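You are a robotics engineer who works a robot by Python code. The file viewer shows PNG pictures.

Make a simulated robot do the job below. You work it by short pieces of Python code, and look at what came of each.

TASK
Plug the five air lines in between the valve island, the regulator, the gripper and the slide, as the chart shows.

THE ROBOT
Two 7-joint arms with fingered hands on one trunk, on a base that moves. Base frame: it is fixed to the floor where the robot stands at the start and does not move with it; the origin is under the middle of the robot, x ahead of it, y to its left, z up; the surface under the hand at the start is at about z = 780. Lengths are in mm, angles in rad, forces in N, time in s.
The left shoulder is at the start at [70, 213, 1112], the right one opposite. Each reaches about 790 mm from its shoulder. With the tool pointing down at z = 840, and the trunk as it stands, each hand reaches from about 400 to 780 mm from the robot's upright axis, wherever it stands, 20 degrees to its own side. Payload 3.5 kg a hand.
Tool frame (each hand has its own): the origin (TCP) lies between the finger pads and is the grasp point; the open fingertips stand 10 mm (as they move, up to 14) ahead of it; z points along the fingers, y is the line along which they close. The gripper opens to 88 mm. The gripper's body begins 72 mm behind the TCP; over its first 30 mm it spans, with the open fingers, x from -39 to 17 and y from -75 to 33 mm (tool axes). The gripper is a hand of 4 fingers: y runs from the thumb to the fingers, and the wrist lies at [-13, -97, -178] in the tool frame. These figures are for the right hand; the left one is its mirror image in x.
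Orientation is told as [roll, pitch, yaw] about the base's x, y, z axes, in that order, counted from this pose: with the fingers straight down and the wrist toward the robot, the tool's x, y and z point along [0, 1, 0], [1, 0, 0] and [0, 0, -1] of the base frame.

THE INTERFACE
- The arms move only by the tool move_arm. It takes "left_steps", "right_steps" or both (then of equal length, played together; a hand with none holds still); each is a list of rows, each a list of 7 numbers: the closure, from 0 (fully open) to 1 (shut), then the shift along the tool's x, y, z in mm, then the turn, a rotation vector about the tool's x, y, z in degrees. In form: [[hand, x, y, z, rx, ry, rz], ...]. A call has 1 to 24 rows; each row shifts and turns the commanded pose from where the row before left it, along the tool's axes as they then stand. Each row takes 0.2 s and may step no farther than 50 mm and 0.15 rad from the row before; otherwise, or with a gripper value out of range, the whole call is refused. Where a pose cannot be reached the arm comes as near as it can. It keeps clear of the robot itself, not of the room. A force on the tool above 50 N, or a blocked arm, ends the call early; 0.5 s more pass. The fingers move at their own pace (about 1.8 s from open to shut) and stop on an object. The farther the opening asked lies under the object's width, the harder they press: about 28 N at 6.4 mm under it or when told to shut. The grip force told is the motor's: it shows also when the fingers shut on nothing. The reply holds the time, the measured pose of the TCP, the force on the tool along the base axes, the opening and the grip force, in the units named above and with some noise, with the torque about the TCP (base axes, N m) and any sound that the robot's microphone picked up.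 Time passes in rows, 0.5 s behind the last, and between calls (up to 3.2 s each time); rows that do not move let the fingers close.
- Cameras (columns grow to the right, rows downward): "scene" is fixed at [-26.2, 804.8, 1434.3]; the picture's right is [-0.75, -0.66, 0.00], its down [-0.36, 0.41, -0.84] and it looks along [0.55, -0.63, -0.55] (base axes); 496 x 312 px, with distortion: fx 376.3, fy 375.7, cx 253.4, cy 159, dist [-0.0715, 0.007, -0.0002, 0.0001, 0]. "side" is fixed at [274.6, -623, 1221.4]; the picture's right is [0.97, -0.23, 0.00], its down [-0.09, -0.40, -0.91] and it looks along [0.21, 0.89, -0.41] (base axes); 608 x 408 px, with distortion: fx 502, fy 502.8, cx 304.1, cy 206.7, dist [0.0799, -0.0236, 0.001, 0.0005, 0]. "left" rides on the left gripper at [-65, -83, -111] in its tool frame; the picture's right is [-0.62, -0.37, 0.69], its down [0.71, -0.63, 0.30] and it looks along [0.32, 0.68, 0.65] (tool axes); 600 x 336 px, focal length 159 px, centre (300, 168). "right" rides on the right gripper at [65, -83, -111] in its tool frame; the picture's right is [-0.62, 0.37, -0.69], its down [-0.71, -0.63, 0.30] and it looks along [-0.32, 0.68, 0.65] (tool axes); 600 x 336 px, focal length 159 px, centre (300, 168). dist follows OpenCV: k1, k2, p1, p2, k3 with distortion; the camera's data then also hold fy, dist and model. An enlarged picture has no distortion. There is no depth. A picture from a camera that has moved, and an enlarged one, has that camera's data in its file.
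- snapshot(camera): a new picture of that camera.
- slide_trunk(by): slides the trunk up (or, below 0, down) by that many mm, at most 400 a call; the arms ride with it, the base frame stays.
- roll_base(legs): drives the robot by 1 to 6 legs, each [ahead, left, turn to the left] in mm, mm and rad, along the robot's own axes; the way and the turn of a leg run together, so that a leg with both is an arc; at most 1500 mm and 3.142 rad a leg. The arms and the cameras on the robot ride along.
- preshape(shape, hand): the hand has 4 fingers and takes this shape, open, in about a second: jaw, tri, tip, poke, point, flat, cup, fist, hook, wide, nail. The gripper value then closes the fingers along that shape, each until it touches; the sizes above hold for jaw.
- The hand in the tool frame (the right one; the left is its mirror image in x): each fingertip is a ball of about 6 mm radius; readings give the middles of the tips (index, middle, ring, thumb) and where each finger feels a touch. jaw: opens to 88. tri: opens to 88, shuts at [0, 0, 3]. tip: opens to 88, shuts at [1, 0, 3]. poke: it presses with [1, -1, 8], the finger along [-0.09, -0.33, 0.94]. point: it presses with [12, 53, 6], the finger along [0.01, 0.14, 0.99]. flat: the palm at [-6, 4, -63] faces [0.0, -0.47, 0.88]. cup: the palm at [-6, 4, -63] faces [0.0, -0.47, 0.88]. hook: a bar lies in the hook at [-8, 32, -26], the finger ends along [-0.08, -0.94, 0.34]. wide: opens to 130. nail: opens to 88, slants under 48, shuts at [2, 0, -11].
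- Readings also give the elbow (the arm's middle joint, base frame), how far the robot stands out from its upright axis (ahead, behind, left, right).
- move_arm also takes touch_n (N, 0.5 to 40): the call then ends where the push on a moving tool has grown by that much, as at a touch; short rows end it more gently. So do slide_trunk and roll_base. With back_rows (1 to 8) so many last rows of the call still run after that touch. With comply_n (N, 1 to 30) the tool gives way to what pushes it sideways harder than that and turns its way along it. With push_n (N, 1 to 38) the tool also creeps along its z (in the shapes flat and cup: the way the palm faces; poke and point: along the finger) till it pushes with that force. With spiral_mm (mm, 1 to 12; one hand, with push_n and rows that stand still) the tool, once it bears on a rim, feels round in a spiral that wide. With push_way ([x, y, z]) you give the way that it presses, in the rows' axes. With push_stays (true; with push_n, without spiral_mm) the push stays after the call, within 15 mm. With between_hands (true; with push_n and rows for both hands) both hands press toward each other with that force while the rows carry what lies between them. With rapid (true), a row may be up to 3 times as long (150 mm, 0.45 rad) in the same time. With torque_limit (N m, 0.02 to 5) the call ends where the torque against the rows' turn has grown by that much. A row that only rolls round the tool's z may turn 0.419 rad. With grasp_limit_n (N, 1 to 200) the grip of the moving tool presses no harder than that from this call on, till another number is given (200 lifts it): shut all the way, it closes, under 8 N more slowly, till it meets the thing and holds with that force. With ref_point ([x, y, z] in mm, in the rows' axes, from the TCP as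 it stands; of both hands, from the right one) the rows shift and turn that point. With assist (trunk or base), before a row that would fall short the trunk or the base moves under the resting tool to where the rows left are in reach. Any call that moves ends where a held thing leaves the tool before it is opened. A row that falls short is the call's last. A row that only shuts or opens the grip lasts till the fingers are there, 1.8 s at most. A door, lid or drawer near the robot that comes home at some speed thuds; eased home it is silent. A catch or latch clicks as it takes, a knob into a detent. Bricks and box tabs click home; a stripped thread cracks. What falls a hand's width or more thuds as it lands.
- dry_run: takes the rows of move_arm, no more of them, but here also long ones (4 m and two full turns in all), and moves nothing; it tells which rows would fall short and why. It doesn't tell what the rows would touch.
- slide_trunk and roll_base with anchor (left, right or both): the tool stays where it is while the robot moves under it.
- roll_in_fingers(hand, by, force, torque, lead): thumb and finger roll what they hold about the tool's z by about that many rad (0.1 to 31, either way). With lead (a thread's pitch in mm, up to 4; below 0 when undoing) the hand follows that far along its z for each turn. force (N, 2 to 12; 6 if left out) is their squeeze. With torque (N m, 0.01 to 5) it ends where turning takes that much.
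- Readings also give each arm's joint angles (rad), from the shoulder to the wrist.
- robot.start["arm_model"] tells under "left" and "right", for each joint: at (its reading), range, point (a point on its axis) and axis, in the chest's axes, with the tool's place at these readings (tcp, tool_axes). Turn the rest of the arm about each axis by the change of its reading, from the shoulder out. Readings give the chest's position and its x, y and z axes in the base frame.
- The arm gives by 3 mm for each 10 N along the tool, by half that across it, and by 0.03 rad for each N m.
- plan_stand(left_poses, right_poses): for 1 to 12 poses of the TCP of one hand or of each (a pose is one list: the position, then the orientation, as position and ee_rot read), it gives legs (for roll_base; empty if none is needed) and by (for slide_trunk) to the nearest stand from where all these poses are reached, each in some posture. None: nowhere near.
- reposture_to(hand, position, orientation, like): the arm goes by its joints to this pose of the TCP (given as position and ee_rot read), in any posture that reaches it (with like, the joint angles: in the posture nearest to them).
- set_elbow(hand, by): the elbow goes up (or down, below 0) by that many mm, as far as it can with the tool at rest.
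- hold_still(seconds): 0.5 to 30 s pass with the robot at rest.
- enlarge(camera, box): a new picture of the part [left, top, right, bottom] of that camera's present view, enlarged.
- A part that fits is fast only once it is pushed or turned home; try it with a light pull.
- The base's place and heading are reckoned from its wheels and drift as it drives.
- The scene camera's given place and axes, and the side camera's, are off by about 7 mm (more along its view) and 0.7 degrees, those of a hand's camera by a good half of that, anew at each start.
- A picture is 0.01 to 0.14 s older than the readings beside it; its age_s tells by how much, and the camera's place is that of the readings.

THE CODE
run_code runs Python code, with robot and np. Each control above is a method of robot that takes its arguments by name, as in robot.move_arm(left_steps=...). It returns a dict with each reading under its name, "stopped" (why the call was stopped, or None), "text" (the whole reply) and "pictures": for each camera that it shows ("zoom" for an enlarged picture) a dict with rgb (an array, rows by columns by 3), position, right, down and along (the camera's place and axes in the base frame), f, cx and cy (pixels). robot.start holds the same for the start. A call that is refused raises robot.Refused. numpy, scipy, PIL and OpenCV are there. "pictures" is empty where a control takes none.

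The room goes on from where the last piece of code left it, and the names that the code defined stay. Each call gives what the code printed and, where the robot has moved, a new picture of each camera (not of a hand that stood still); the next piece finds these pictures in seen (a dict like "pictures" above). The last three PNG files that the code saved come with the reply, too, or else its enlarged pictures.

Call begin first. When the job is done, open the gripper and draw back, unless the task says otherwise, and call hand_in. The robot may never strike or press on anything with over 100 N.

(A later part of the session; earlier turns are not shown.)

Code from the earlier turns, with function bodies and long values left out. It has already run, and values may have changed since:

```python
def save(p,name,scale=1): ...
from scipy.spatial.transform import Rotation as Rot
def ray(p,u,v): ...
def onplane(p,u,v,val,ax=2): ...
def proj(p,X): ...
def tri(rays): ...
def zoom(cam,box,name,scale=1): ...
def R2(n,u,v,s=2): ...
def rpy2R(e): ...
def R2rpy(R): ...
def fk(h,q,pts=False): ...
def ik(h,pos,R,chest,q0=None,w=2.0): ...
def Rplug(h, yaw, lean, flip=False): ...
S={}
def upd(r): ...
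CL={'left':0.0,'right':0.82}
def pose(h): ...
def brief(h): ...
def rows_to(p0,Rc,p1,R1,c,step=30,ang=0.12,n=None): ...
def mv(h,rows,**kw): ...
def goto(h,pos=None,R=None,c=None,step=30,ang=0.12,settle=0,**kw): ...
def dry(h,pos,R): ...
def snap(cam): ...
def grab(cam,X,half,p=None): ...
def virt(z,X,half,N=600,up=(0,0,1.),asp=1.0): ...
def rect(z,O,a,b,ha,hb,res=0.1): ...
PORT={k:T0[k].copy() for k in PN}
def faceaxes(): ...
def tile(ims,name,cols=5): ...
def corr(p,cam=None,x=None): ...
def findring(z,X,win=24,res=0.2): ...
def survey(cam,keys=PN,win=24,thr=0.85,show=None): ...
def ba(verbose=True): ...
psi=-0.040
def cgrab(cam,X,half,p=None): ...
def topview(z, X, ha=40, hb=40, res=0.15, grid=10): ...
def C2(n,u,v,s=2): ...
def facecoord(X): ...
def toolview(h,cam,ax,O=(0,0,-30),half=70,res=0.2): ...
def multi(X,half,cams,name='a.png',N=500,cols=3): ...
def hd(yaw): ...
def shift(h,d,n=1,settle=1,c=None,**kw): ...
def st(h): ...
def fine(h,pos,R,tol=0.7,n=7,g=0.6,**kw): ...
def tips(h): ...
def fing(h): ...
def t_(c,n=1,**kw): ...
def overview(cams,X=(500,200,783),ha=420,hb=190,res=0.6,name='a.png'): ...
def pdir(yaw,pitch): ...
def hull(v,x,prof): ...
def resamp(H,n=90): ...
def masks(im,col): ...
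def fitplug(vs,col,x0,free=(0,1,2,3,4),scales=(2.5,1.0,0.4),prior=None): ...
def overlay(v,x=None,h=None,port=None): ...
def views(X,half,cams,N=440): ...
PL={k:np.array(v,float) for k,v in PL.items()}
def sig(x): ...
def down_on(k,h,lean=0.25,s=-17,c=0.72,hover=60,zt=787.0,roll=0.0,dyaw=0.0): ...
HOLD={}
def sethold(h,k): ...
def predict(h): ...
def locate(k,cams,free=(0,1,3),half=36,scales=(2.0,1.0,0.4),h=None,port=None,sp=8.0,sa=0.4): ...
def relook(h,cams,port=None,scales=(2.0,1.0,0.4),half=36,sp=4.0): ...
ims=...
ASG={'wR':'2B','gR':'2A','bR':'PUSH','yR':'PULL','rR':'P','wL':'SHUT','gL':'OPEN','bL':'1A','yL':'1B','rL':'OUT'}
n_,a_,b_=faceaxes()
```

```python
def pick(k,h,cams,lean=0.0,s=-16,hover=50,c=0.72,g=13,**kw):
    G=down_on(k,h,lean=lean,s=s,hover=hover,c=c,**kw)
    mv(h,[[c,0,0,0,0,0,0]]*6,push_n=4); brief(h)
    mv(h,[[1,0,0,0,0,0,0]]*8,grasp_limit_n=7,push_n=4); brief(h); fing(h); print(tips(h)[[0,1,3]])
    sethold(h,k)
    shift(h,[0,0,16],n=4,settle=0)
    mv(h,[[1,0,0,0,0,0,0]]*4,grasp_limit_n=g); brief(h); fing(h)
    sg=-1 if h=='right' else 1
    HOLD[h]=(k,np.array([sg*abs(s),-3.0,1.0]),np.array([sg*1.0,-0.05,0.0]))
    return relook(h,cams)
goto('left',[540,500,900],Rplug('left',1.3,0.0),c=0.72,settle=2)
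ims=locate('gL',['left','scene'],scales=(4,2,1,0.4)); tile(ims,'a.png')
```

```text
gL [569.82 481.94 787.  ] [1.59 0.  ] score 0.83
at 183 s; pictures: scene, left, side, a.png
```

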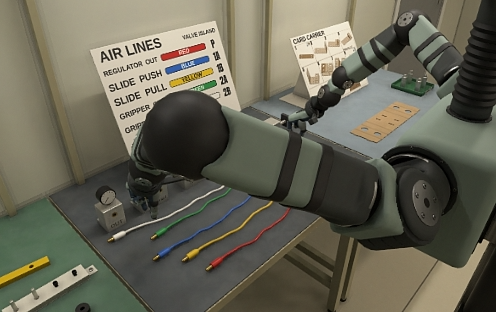

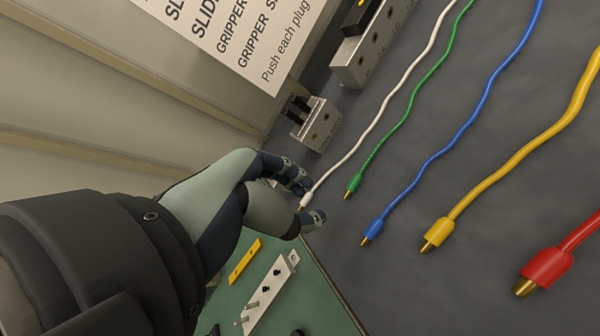

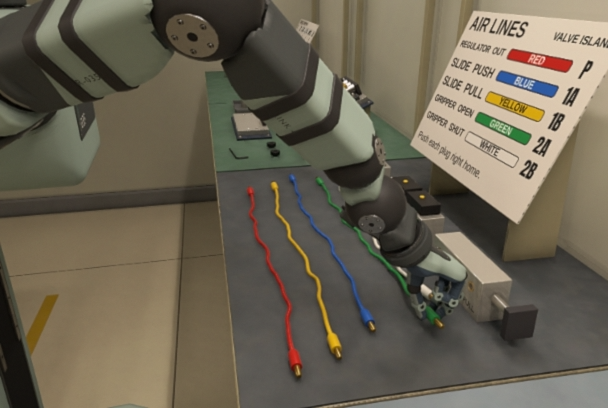

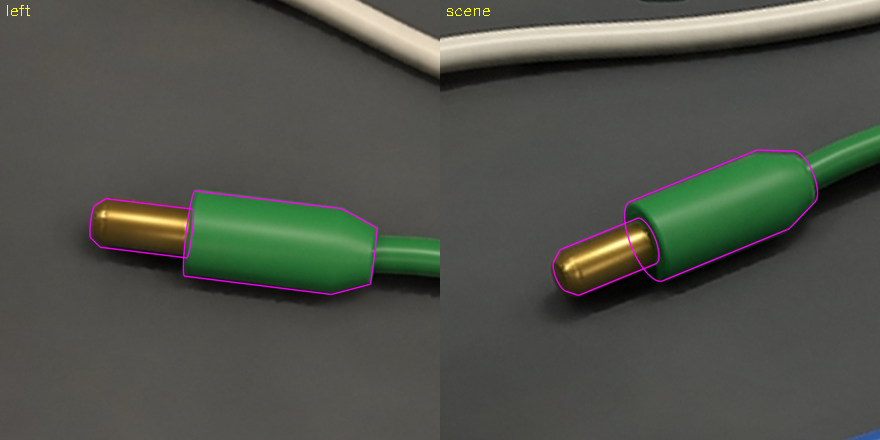

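```python
ims=pick('gL','left',['left','scene']); tile(ims,'a.png'); brief('right')
```

```text
STOPPED: stopped in row 7 (left hand): the force on the tool changed by as much as was asked; the commanded pose now lies on the row's line, as far along as the tool got
left t 192.1 pos [569.4, 466.9, 790.9] rot [-0.002, 0.002, 0.024] F [-0.7, 0.0, -0.5] M [0.01, -0.01, 0.03] w 25.6 gf 0.1 stop stopped in row 7 (left hand): the force on the tool changed by as much as was asked; the commanded pose now lies on the row's line, as far along as the tool got
aim [570.15 465.94 790.  ]
  tips [[-9.1, 18.1, 2.8], [7.3, 17.8, 2.2], [20.9, -5.7, -47.3], [0.1, -18.5, 2.2]] touch None
[[587.71 458.23 788.08]
 [587.02 474.62 788.65]
 [550.9  466.55 788.74]]
left t 193.7 pos [570.0, 467.1, 790.9] rot [-0.002, 0.002, 0.024] F [0.3, 1.4, 2.8] M [0.0, 0.05, -0.01] w 24.1 gf 0.0 stop None
left t 195.6 pos [569.8, 467.0, 791.1] rot [-0.002, 0.0, 0.024] F [-0.1, -0.1, 2.8] M [-0.01, 0.06, 0.01] w 5.4 gf 6.9 stop None
  tips [[-7.8, 9.3, 4.2], [8.2, 8.8, 2.8], [21.2, -5.5, -51.5], [-0.1, -12.1, 3.3]] touch [[-6.3, 6.0, 6.1], [8.0, 5.1, 3.5], None, [0.9, -9.5, 5.3]]
[[579.28 459.42 786.92]
 [578.4  475.4  788.28]
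 [557.71 466.6  787.8 ]]
left t 197.8 pos [569.1, 466.9, 804.2] rot [-0.002, 0.002, 0.024] F [0.3, -1.4, 1.0] M [0.02, 0.0, 0.0] w 5.3 gf 12.9 stop None
  tips [[-7.3, 7.9, 3.5], [7.4, 8.1, 2.8], [20.6, -4.2, -55.2], [-0.1, -12.1, 3.3]] touch [[-7.9, 4.0, 3.0], [7.2, 4.8, 3.2], None, [-0.1, -8.4, 3.4]]
gL [566.13 482.08 800.67] [1.58 0.01] score 0.49
   pred [565.71 482.82 803.17   1.64  -0.  ]  in hand [15.25 -2.6   3.51] [ 1.    0.02 -0.01]
right t 197.8 pos [576.4, -95.9, 806.0] rot [0.002, 0.001, 0.061] F [0.3, 0.5, -0.1] M [0.01, 0.02, -0.01] w 5.5 gf 9.2 stop None
at 198 s; pictures: scene, left, side, a.png
```

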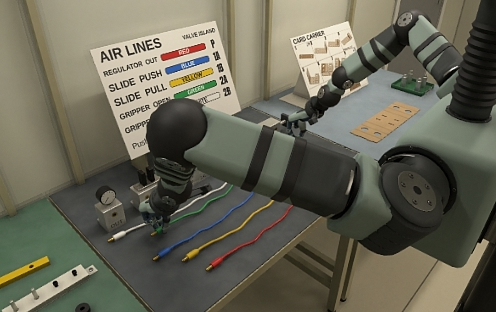

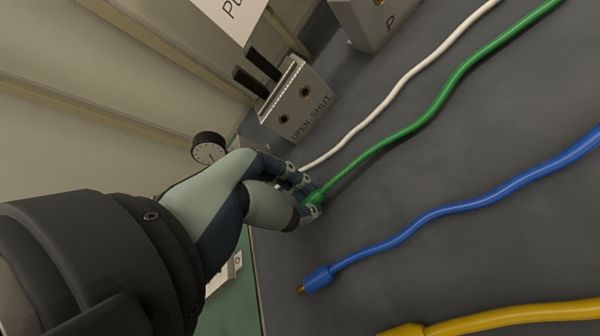

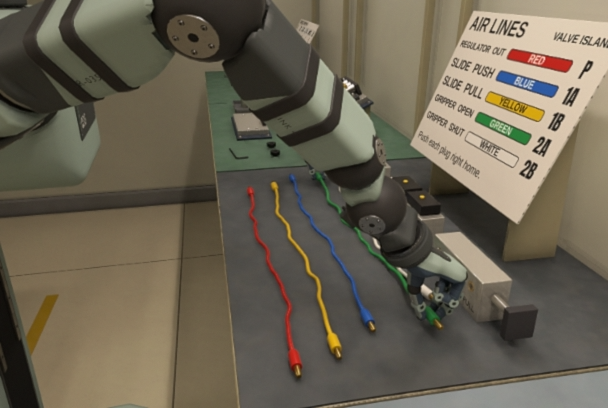

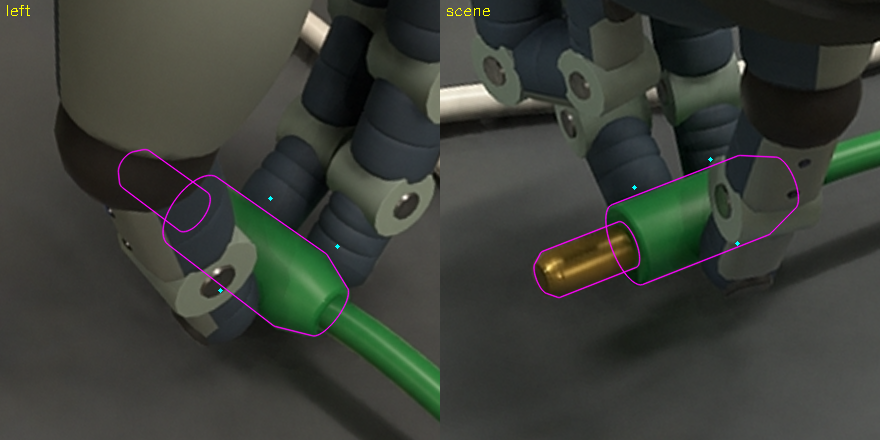

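```python
def mv2(L,Rr,**kw):
    r=upd(robot.move_arm(left_steps=L,right_steps=Rr,**kw)); CL['left']=L[-1][0]; CL['right']=Rr[-1][0]
    if r['stopped']: print('STOPPED:',r['stopped'])
    for l in r['text'].split('\n'):
        if any(w in l.lower() for w in ['sound','click','thud','short','heard','microphone']): print('  >>',l)
    return r
def goto2(pl,Rl,pr,Rr,step=15,ang=0.08,settle=0,**kw):
    a=pose('left');b=pose('right'); Rl=a[1] if Rl is None else Rl; Rr=b[1] if Rr is None else Rr
    n=max(len(rows_to(*a,pl,Rl,0,step,ang)),len(rows_to(*b,pr,Rr,0,step,ang)))
    L=rows_to(*a,pl,Rl,CL['left'],n=n)+[[CL['left'],0,0,0,0,0,0]]*settle; Q=rows_to(*b,pr,Rr,CL['right'],n=n)+[[CL['right'],0,0,0,0,0,0]]*settle
    for i in range(0,len(L),24):
        r=mv2(L[i:i+24],Q[i:i+24],**kw)
        if r['stopped']: break
    return r
def b2(): brief('left'); brief('right')
ims=relook('right',['right','side'],scales=(1.0,0.4)); fing('right')
pl=pose('left')[0]; pr=pose('right')[0]
r=goto2(pl+[0,-2,55],None,pr+[0,2,53],None,step=10,settle=1); b2()
ims+=relook('right',['right','side'],scales=(1.5,0.4))+relook('left',['left','scene'],scales=(1.5,0.4)); tile(ims,'a.png',4)
```

```text
gR [ 573.28 -112.93  805.1 ] [-1.58  0.04] score 0.54
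   pred [ 573.31 -113.68  805.42   -1.59    0.04]  in hand [-16.81  -4.15   0.88] [-1.   -0.07 -0.04]
  tips [[8.1, 8.3, 2.7], [-7.2, 8.1, 2.6], [-21.0, -4.5, -54.6], [-0.1, -12.3, 3.4]] touch [[6.5, 3.9, 2.5], [-6.7, 3.6, 3.3], None, [-0.4, -8.9, 4.2]]
left t 199.6 pos [568.9, 465.2, 861.9] rot [-0.002, 0.002, 0.024] F [0.7, -0.7, -0.2] M [0.02, 0.0, 0.0] w 5.3 gf 13.1 stop None
right t 199.6 pos [576.9, -92.8, 860.3] rot [0.002, 0.001, 0.061] F [0.1, 1.4, 0.0] M [-0.02, -0.01, 0.01] w 5.5 gf 9.3 stop None
gR [ 573.41 -109.99  858.27] [-1.64  0.05] score 0.42
   pred [ 573.78 -109.83  859.4    -1.58    0.04]  in hand [-16.95  -4.53   2.  ] [-0.99 -0.13 -0.05]
gL [566.52 479.46 856.69] [ 1.55 -0.  ] score 0.48
   pred [565.93 480.38 858.37   1.58   0.01]  in hand [14.32 -2.02  5.18] [ 1.    0.04 -0.  ]
at 200 s; pictures: scene, right, left, side, a.png
```

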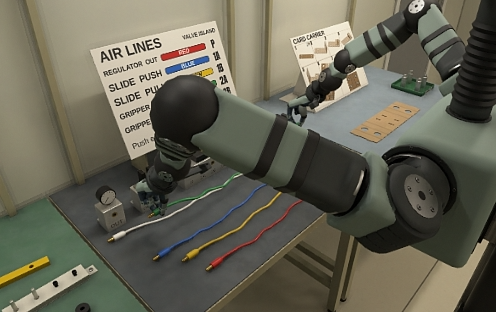

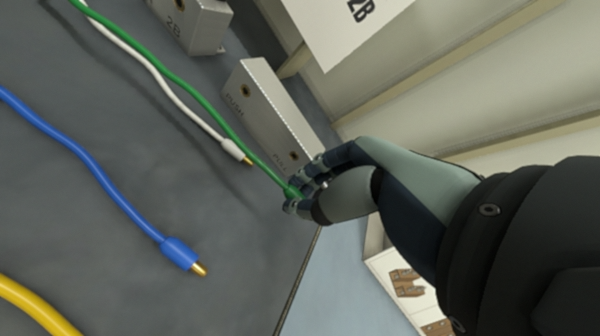

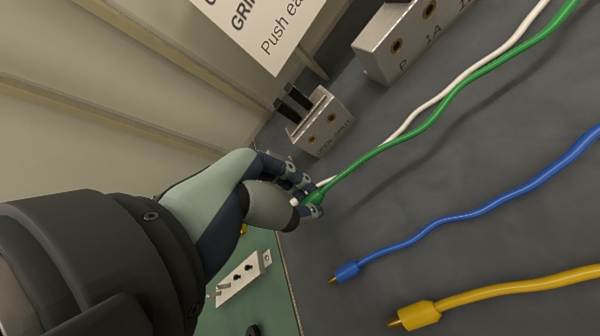

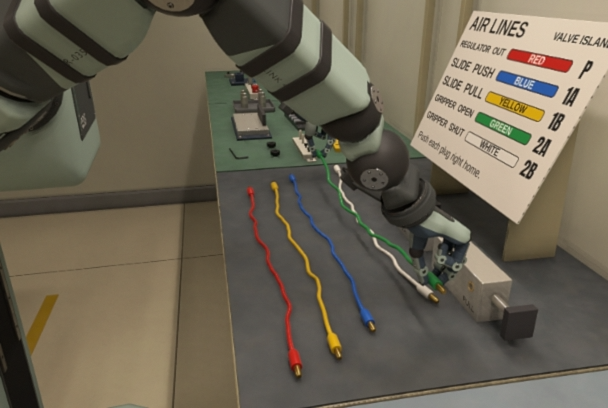

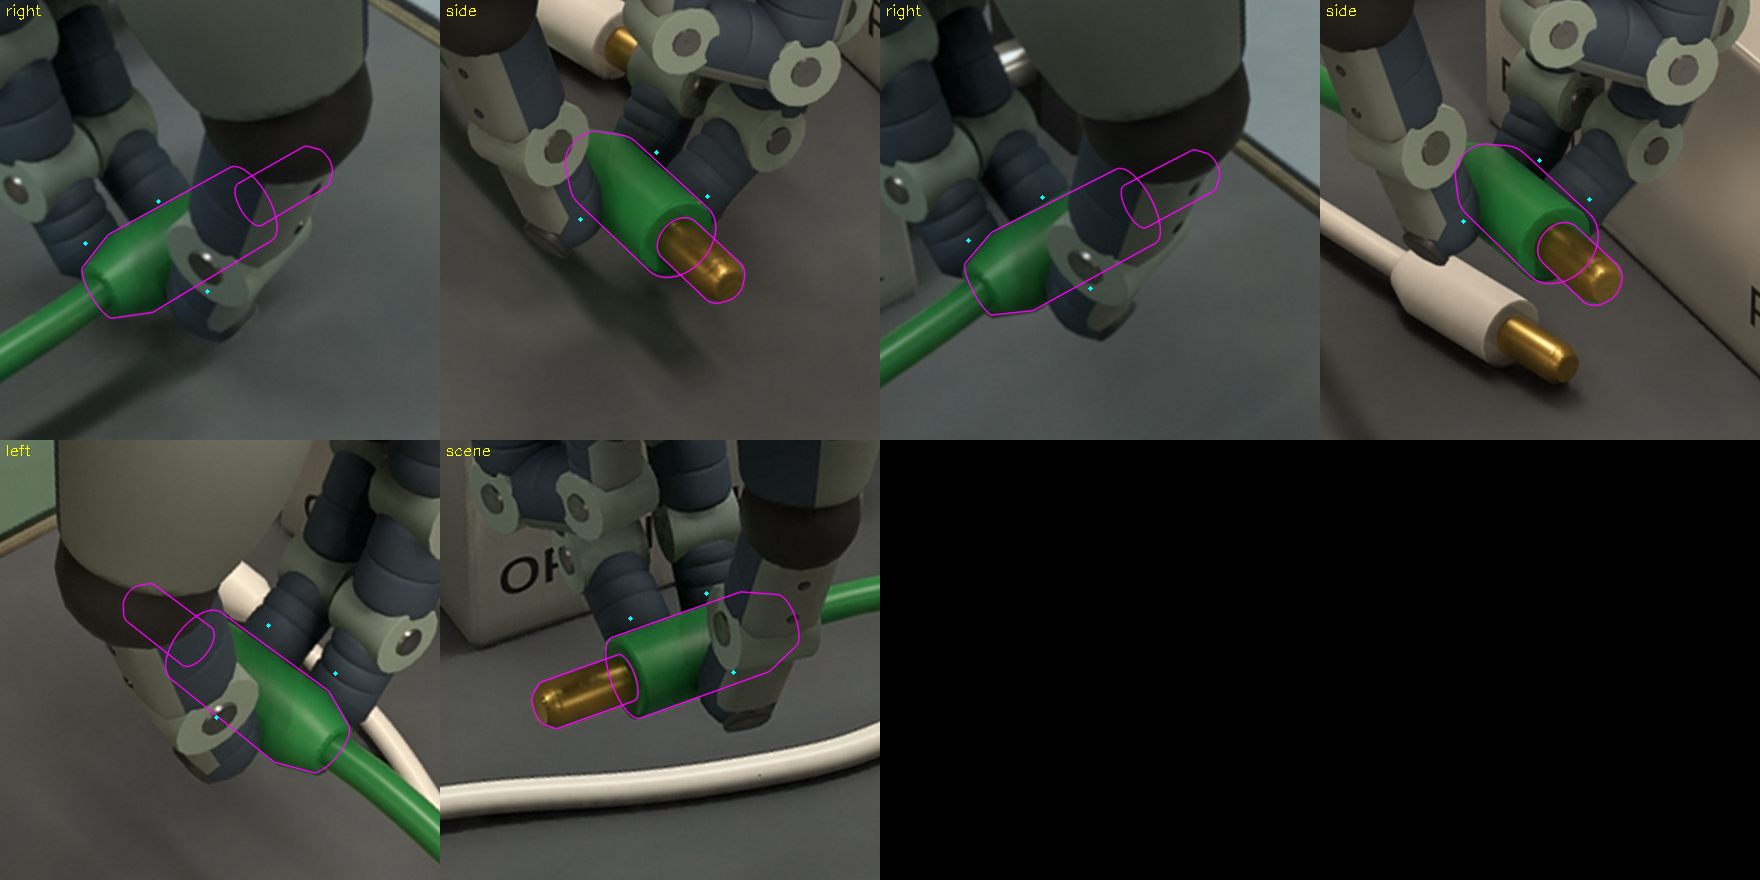

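```python
pl=pose('left')[0]; pr=pose('right')[0]
goto2(pl+[0,0,18],None,pr+[0,0,18],None,step=10)
Rl=Rplug('left',1.53,0); Rr=Rplug('right',-1.58,0)
r=goto2([433,520,880],Rl,[416,-39,880],Rr,step=12,settle=1); b2()
if not r['stopped']:
    r=goto2([433,520,815],Rl,[416,-39,815],Rr,step=8,settle=1); b2()
overview(['side','scene'])
```

```text
left t 204.1 pos [433.0, 519.8, 879.4] rot [0.003, -0.004, -0.049] F [-0.4, -0.2, -0.3] M [0.01, 0.0, -0.04] w 5.5 gf 12.7 stop None
right t 204.1 pos [417.0, -38.2, 879.4] rot [0.0, -0.001, -0.007] F [0.3, 0.0, -0.3] M [0.01, 0.01, 0.0] w 6.8 gf 9.2 stop None
left t 206.5 pos [431.9, 518.9, 813.5] rot [0.001, -0.001, -0.04] F [-0.8, -0.9, -0.4] M [0.0, -0.02, 0.01] w 5.5 gf 12.4 stop None
right t 206.5 pos [414.3, -40.3, 815.4] rot [0.002, -0.001, -0.007] F [0.8, 0.6, 0.3] M [0.0, 0.01, 0.02] w 6.6 gf 8.6 stop None
at 206 s; pictures: scene, right, left, side, a.png
```

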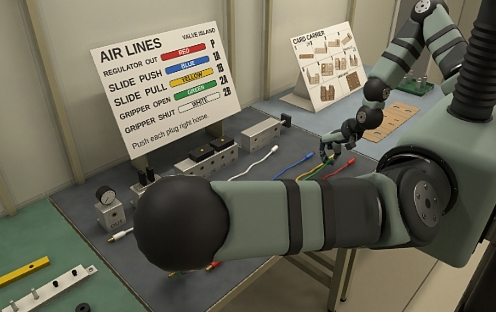

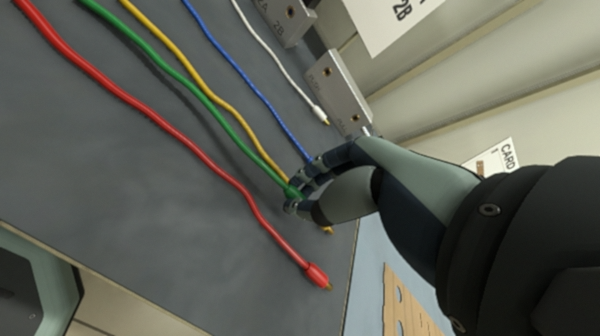

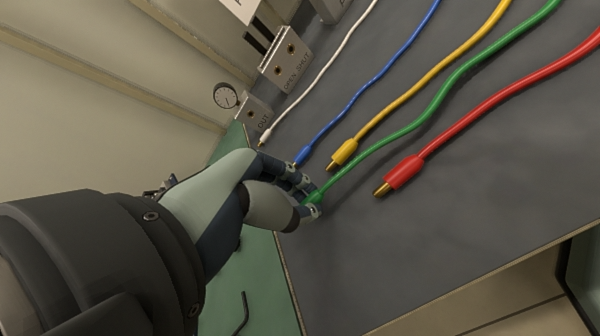

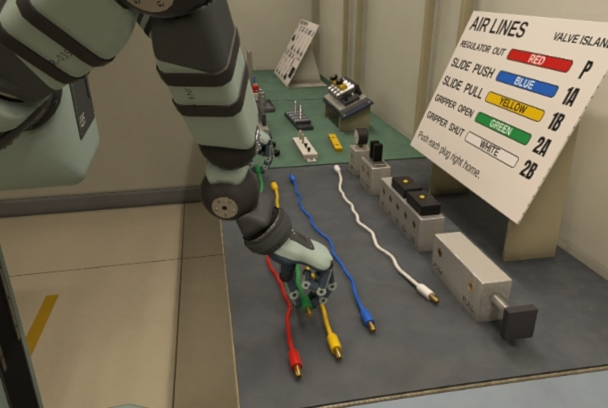

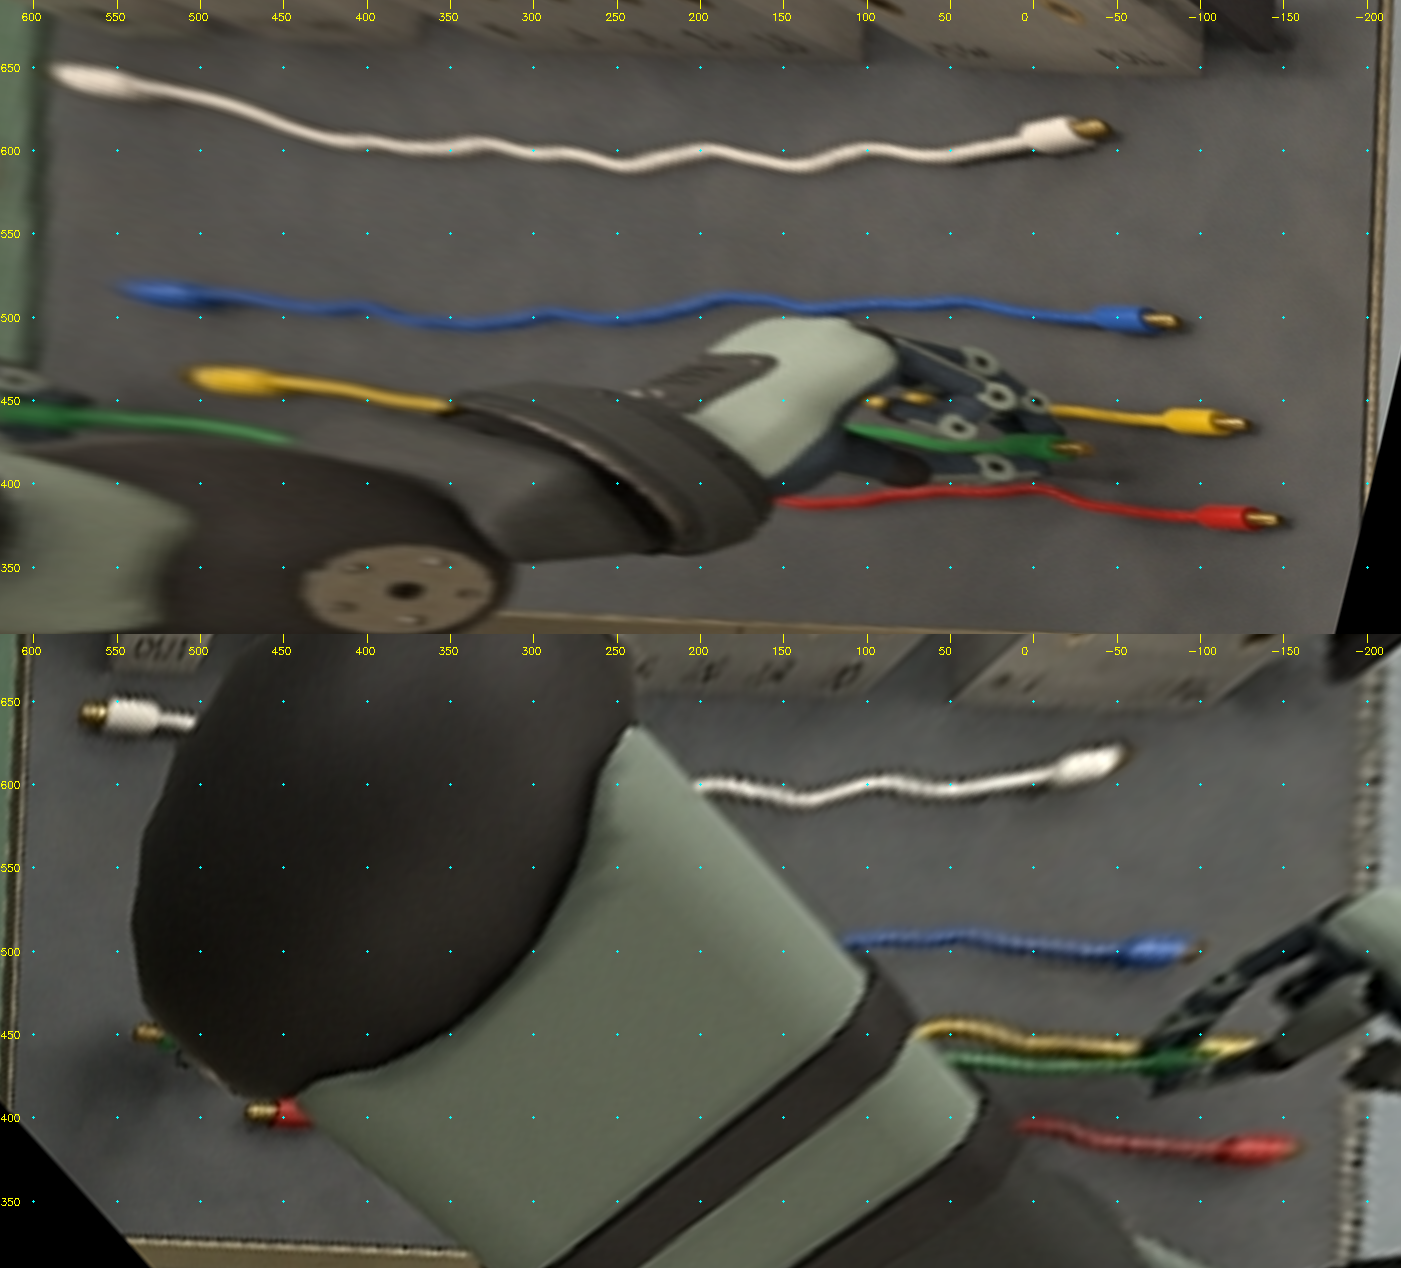

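```python
r=goto2([433,520,793],Rl,[415,-39,792],Rr,step=4,touch_n=3); b2()
predict('left');predict('right')
for k in('gL','gR'): PL[k][2]=787; PL[k][4]=0
mv2([[0.76,0,0,0,0,0,0]]*4,[[0.76,0,0,0,0,0,0]]*4)
pl=pose('left')[0]; pr=pose('right')[0]
goto2(pl+[0,0,70],None,pr+[0,0,70],None,step=12)
goto2([540,520,900],Rplug('left',1.3,0),[530,-40,900],Rplug('right',-1.3,0),step=25,settle=1); b2()
ims=locate('wL',['left','scene'])+locate('wR',['right','side']); tile(ims,'b.png',4)
overview(['side','scene'])
```

```text
left t 208.2 pos [433.5, 520.6, 793.8] rot [0.001, 0.001, -0.04] F [0.2, 0.7, 0.1] M [-0.02, 0.0, -0.02] w 5.2 gf 13.1 stop None
right t 208.2 pos [414.0, -38.5, 791.9] rot [0.0, 0.003, -0.016] F [0.0, 0.7, 0.1] M [0.0, 0.01, 0.02] w 6.6 gf 9.2 stop None
left t 213.6 pos [538.4, 517.1, 898.5] rot [-0.004, 0.005, -0.267] F [-0.2, 0.2, 0.3] M [-0.02, 0.02, 0.0] w 18.7 gf 0.0 stop None
right t 213.6 pos [532.3, -41.6, 903.7] rot [-0.001, -0.001, 0.273] F [-0.7, -1.0, -0.4] M [-0.01, -0.01, 0.04] w 20.8 gf 0.0 stop None
wL [637.23 558.18 787.  ] [1.48 0.  ] score 0.5
wR [608.67 -34.55 787.  ] [-1.38  0.  ] score 0.65
at 214 s; pictures: scene, right, left, side, b.png, a.png
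```

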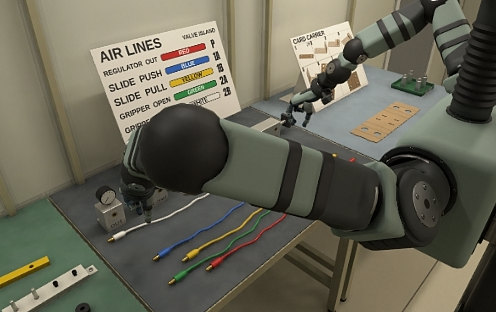

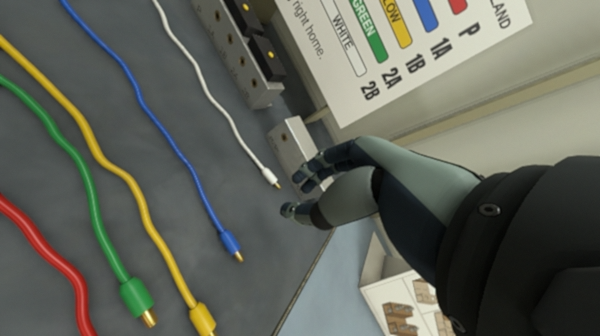

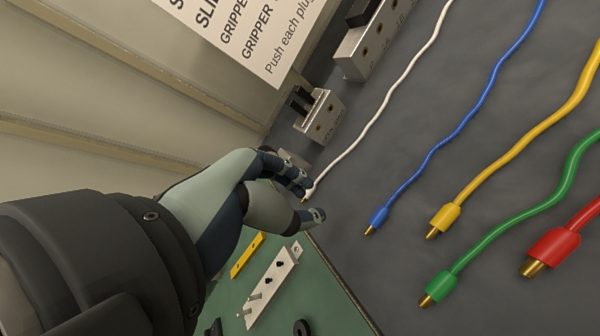

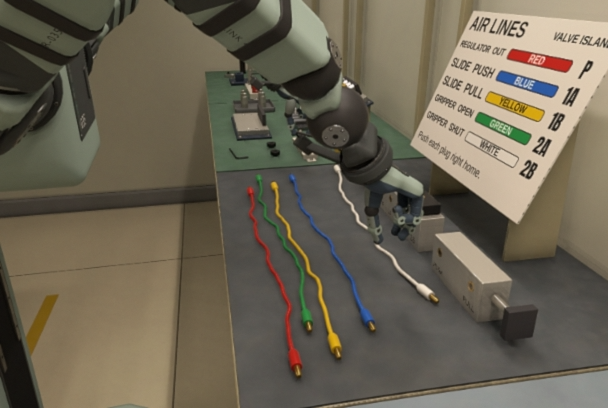

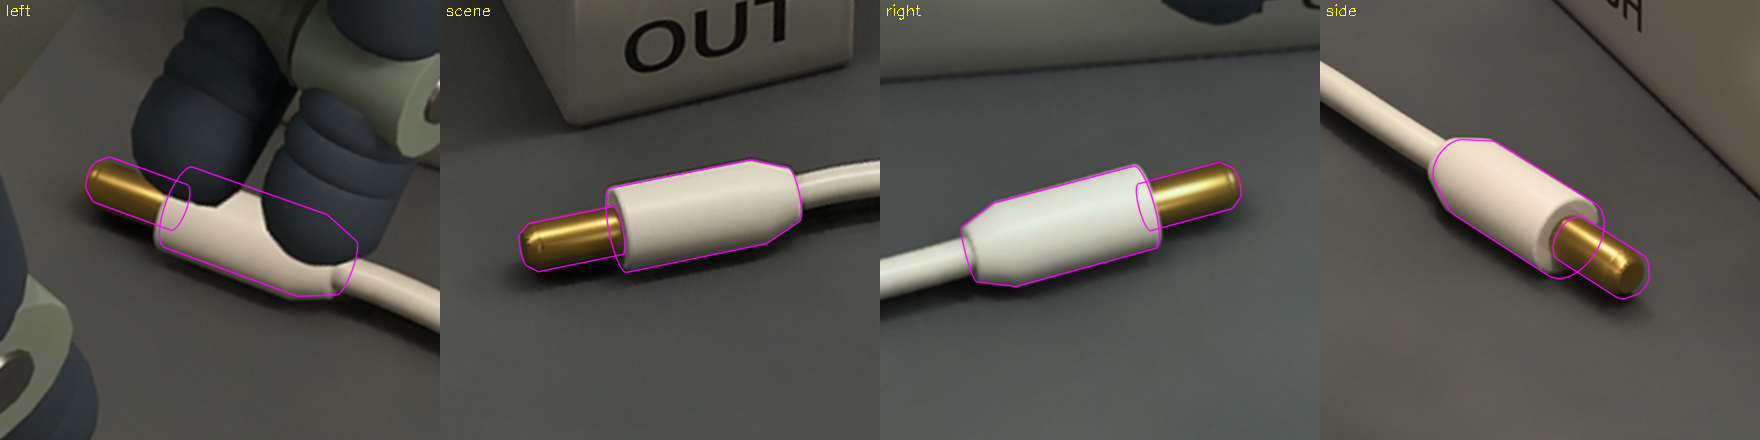

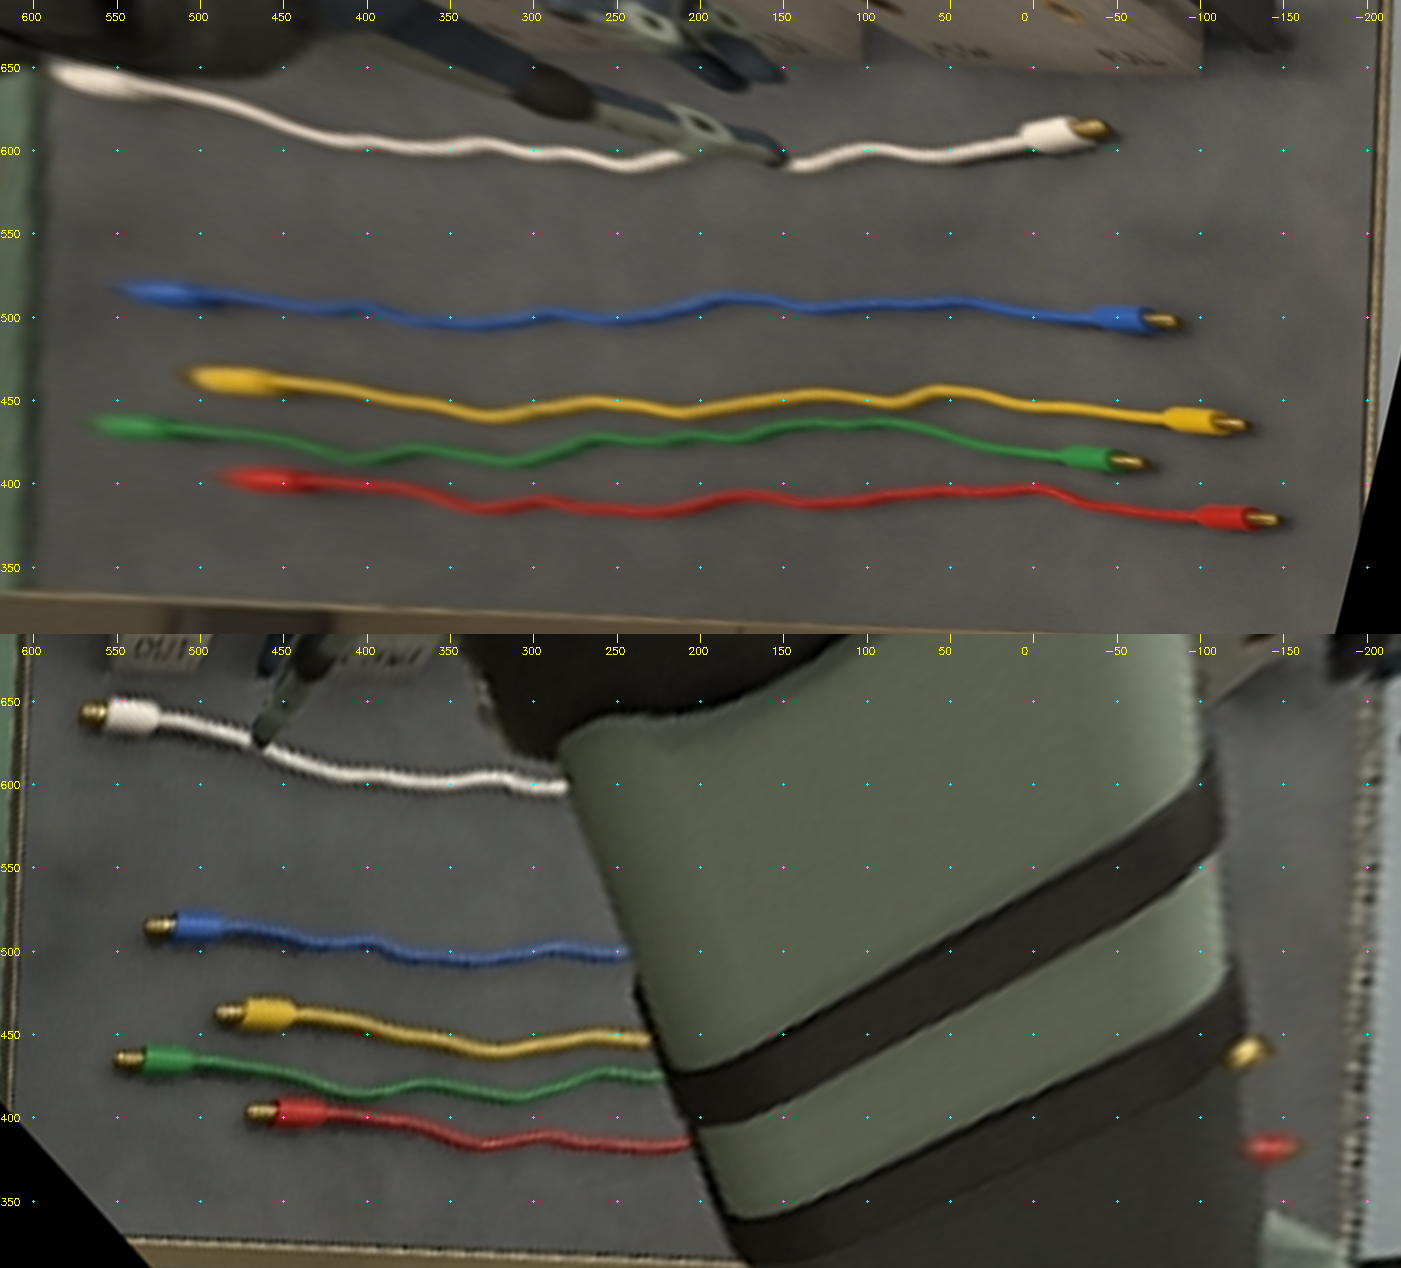

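```python
mv2([[0.5,0,0,0,0,0,0]],[[0.5,0,0,0,0,0,0]])
upd(robot.preshape(shape='tip',hand='left')); upd(robot.preshape(shape='tip',hand='right'))
mv2([[0.68,0,0,0,0,0,0]]*10,[[0.68,0,0,0,0,0,0]]*10); fing('left'); fing('right')
Rl=Rot.from_rotvec([0,-0.05,0]).as_matrix()@Rplug('left',1.50,0); print(Rl[:,2])
Rr=Rot.from_rotvec([0,-0.05,0]).as_matrix()@Rplug('right',-1.52,0)
goto2([622,542,900],Rl,[598,-20,900],Rr,step=25)
goto('left',[629.5,542,812],Rl,step=8,touch_n=3); fine('left',[629.5,542,812],Rl,n=3); brief('left')
goto('right',[603,-20,812],Rr,step=8,touch_n=3); fine('right',[603,-20,812],Rr,n=3); brief('right')
print(tips('left')[[0,3]],tips('right')[[0,3]])
V=multi([636,543,800],45,['left','scene'],'a.png');V=multi([606,-20,800],45,['right','side'],'b.png')
```

```text
tips [[-0.6, 19.9, 3.7], [7.6, -2.8, -38.6], [20.9, -6.5, -45.9], [-0.2, -19.7, 3.1]] touch [[-7.0, 4.0, 2.6], [6.4, 4.9, 2.5], None, [-0.1, -8.2, 2.6]]
  tips [[0.6, 19.9, 2.7], [-7.4, -3.6, -38.6], [-21.6, -6.1, -46.3], [-0.7, -21.1, 2.6]] touch [[7.2, 4.4, 2.9], [-7.4, 3.0, 2.4], None, [-0.1, -9.7, 3.7]]
[ 0.05  0.   -1.  ]
left t 228.7 pos [628.7, 541.9, 812.5] rot [0.005, -0.049, -0.07] F [0.5, -0.5, -1.0] M [0.01, 0.01, 0.03] w 25.4 gf 0.1 stop None
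right t 233.9 pos [605.3, -18.6, 812.8] rot [-0.005, -0.051, 0.048] F [0.7, -1.0, 0.0] M [0.02, -0.03, 0.01] w 28.8 gf 0.1 stop None
[[649.44 539.98 808.58]
 [609.91 542.92 808.34]] [[625.26 -17.05 811.12]
 [584.42 -20.32 809.13]]
at 234 s; pictures: scene, right, left, side, a.png, b.png
```

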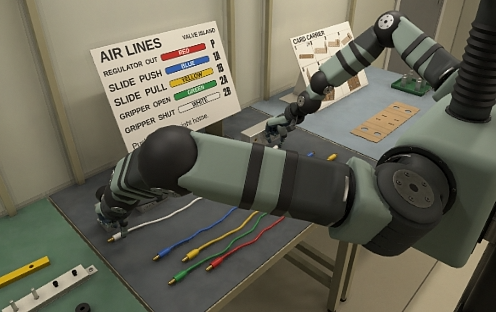

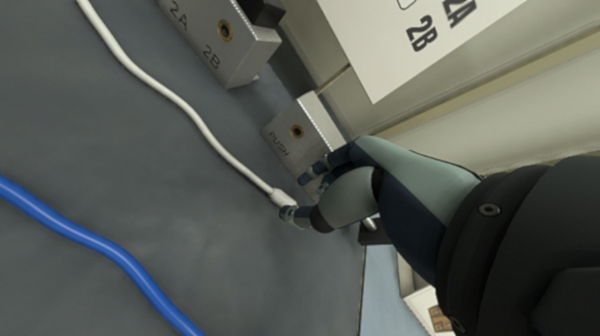

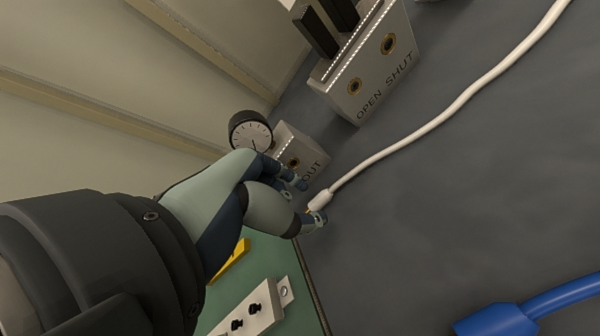

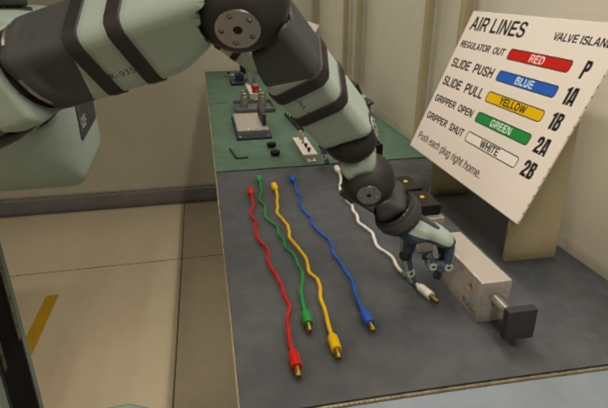

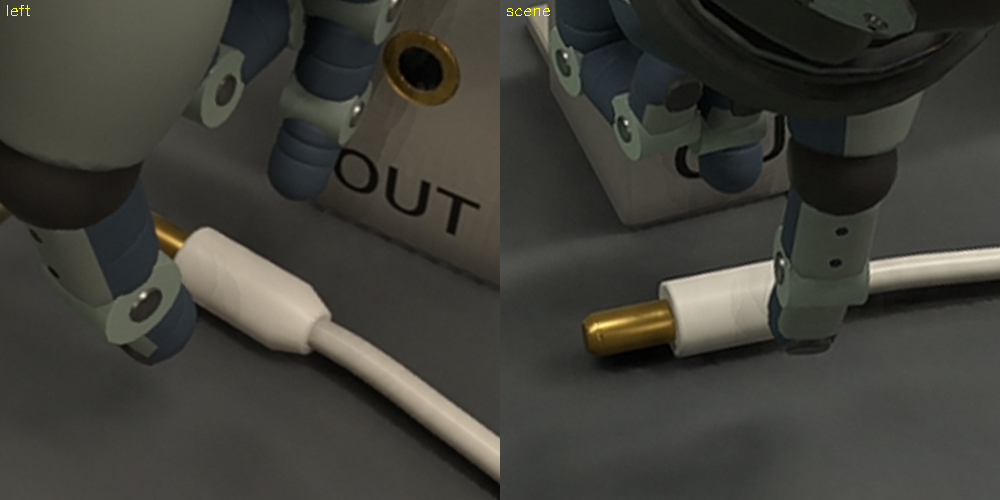

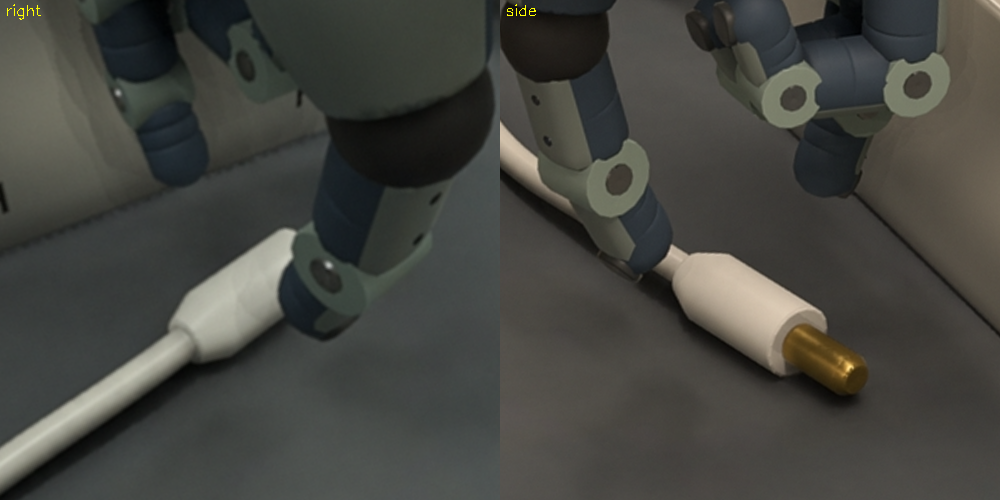

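```python
shift('left',[0.5,-3,-19.5],n=5,settle=0,touch_n=2.5); brief('left')
shift('right',[-1,3,-20],n=5,settle=0,touch_n=2.5); brief('right')
pl=pose('left')[0]; pr=pose('right')[0]
Rl=Rplug('left',1.50,0);Rr=Rplug('right',-1.52,0)
r=goto2([pl[0]-12,pl[1],792],Rl,[pr[0]-12,pr[1],792],Rr,step=3,ang=0.02,touch_n=5); b2()
r=goto2([575,pl[1]-2,792],Rl,[555,pr[1],792],Rr,step=4,touch_n=5); b2()
pl=pose('left')[0]; pr=pose('right')[0]
goto2(pl+[4,0,0],None,pr+[4,0,0],None,step=4)
goto2(pl+[4,0,60],None,pr+[4,0,60],None,step=12)
goto2([510,530,900],Rplug('left',1.3,0),[490,-40,900],Rplug('right',-1.3,0),step=25,settle=1); b2()
overview(['side','scene'])
```

```text
left t 235.3 pos [631.2, 538.2, 793.7] rot [0.005, -0.047, -0.072] F [0.0, 0.5, -0.3] M [-0.01, -0.03, -0.02] w 25.4 gf 0.0 stop None
right t 236.7 pos [603.7, -15.5, 794.0] rot [-0.005, -0.051, 0.048] F [-0.4, -0.5, 0.6] M [0.0, 0.01, -0.02] w 28.8 gf 0.1 stop None
left t 238.2 pos [619.1, 539.8, 790.0] rot [-0.008, -0.002, -0.069] F [0.3, -0.1, -0.3] M [0.01, -0.02, -0.05] w 25.4 gf 0.1 stop None
right t 238.2 pos [589.8, -16.1, 794.1] rot [0.002, 0.005, 0.048] F [0.6, 0.8, 0.4] M [0.0, -0.01, -0.01] w 28.8 gf 0.0 stop None
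left t 241.0 pos [575.4, 534.8, 792.5] rot [0.007, -0.001, -0.069] F [-0.3, -0.3, 0.0] M [-0.01, 0.02, -0.03] w 25.4 gf 0.2 stop None
right t 241.0 pos [557.7, -14.8, 790.3] rot [0.002, 0.001, 0.048] F [1.2, 0.1, 4.4] M [0.0, -0.08, -0.03] w 28.8 gf 0.0 stop None
left t 244.9 pos [511.8, 532.1, 899.0] rot [-0.002, 0.001, -0.271] F [0.0, 0.3, -0.3] M [0.01, -0.03, -0.01] w 25.4 gf 0.1 stop None
right t 244.9 pos [489.7, -38.8, 902.4] rot [-0.005, -0.005, 0.269] F [-0.4, 0.4, 0.2] M [0.01, -0.01, -0.01] w 28.3 gf 0.0 stop None
at 245 s; pictures: scene, right, left, side, a.png
```

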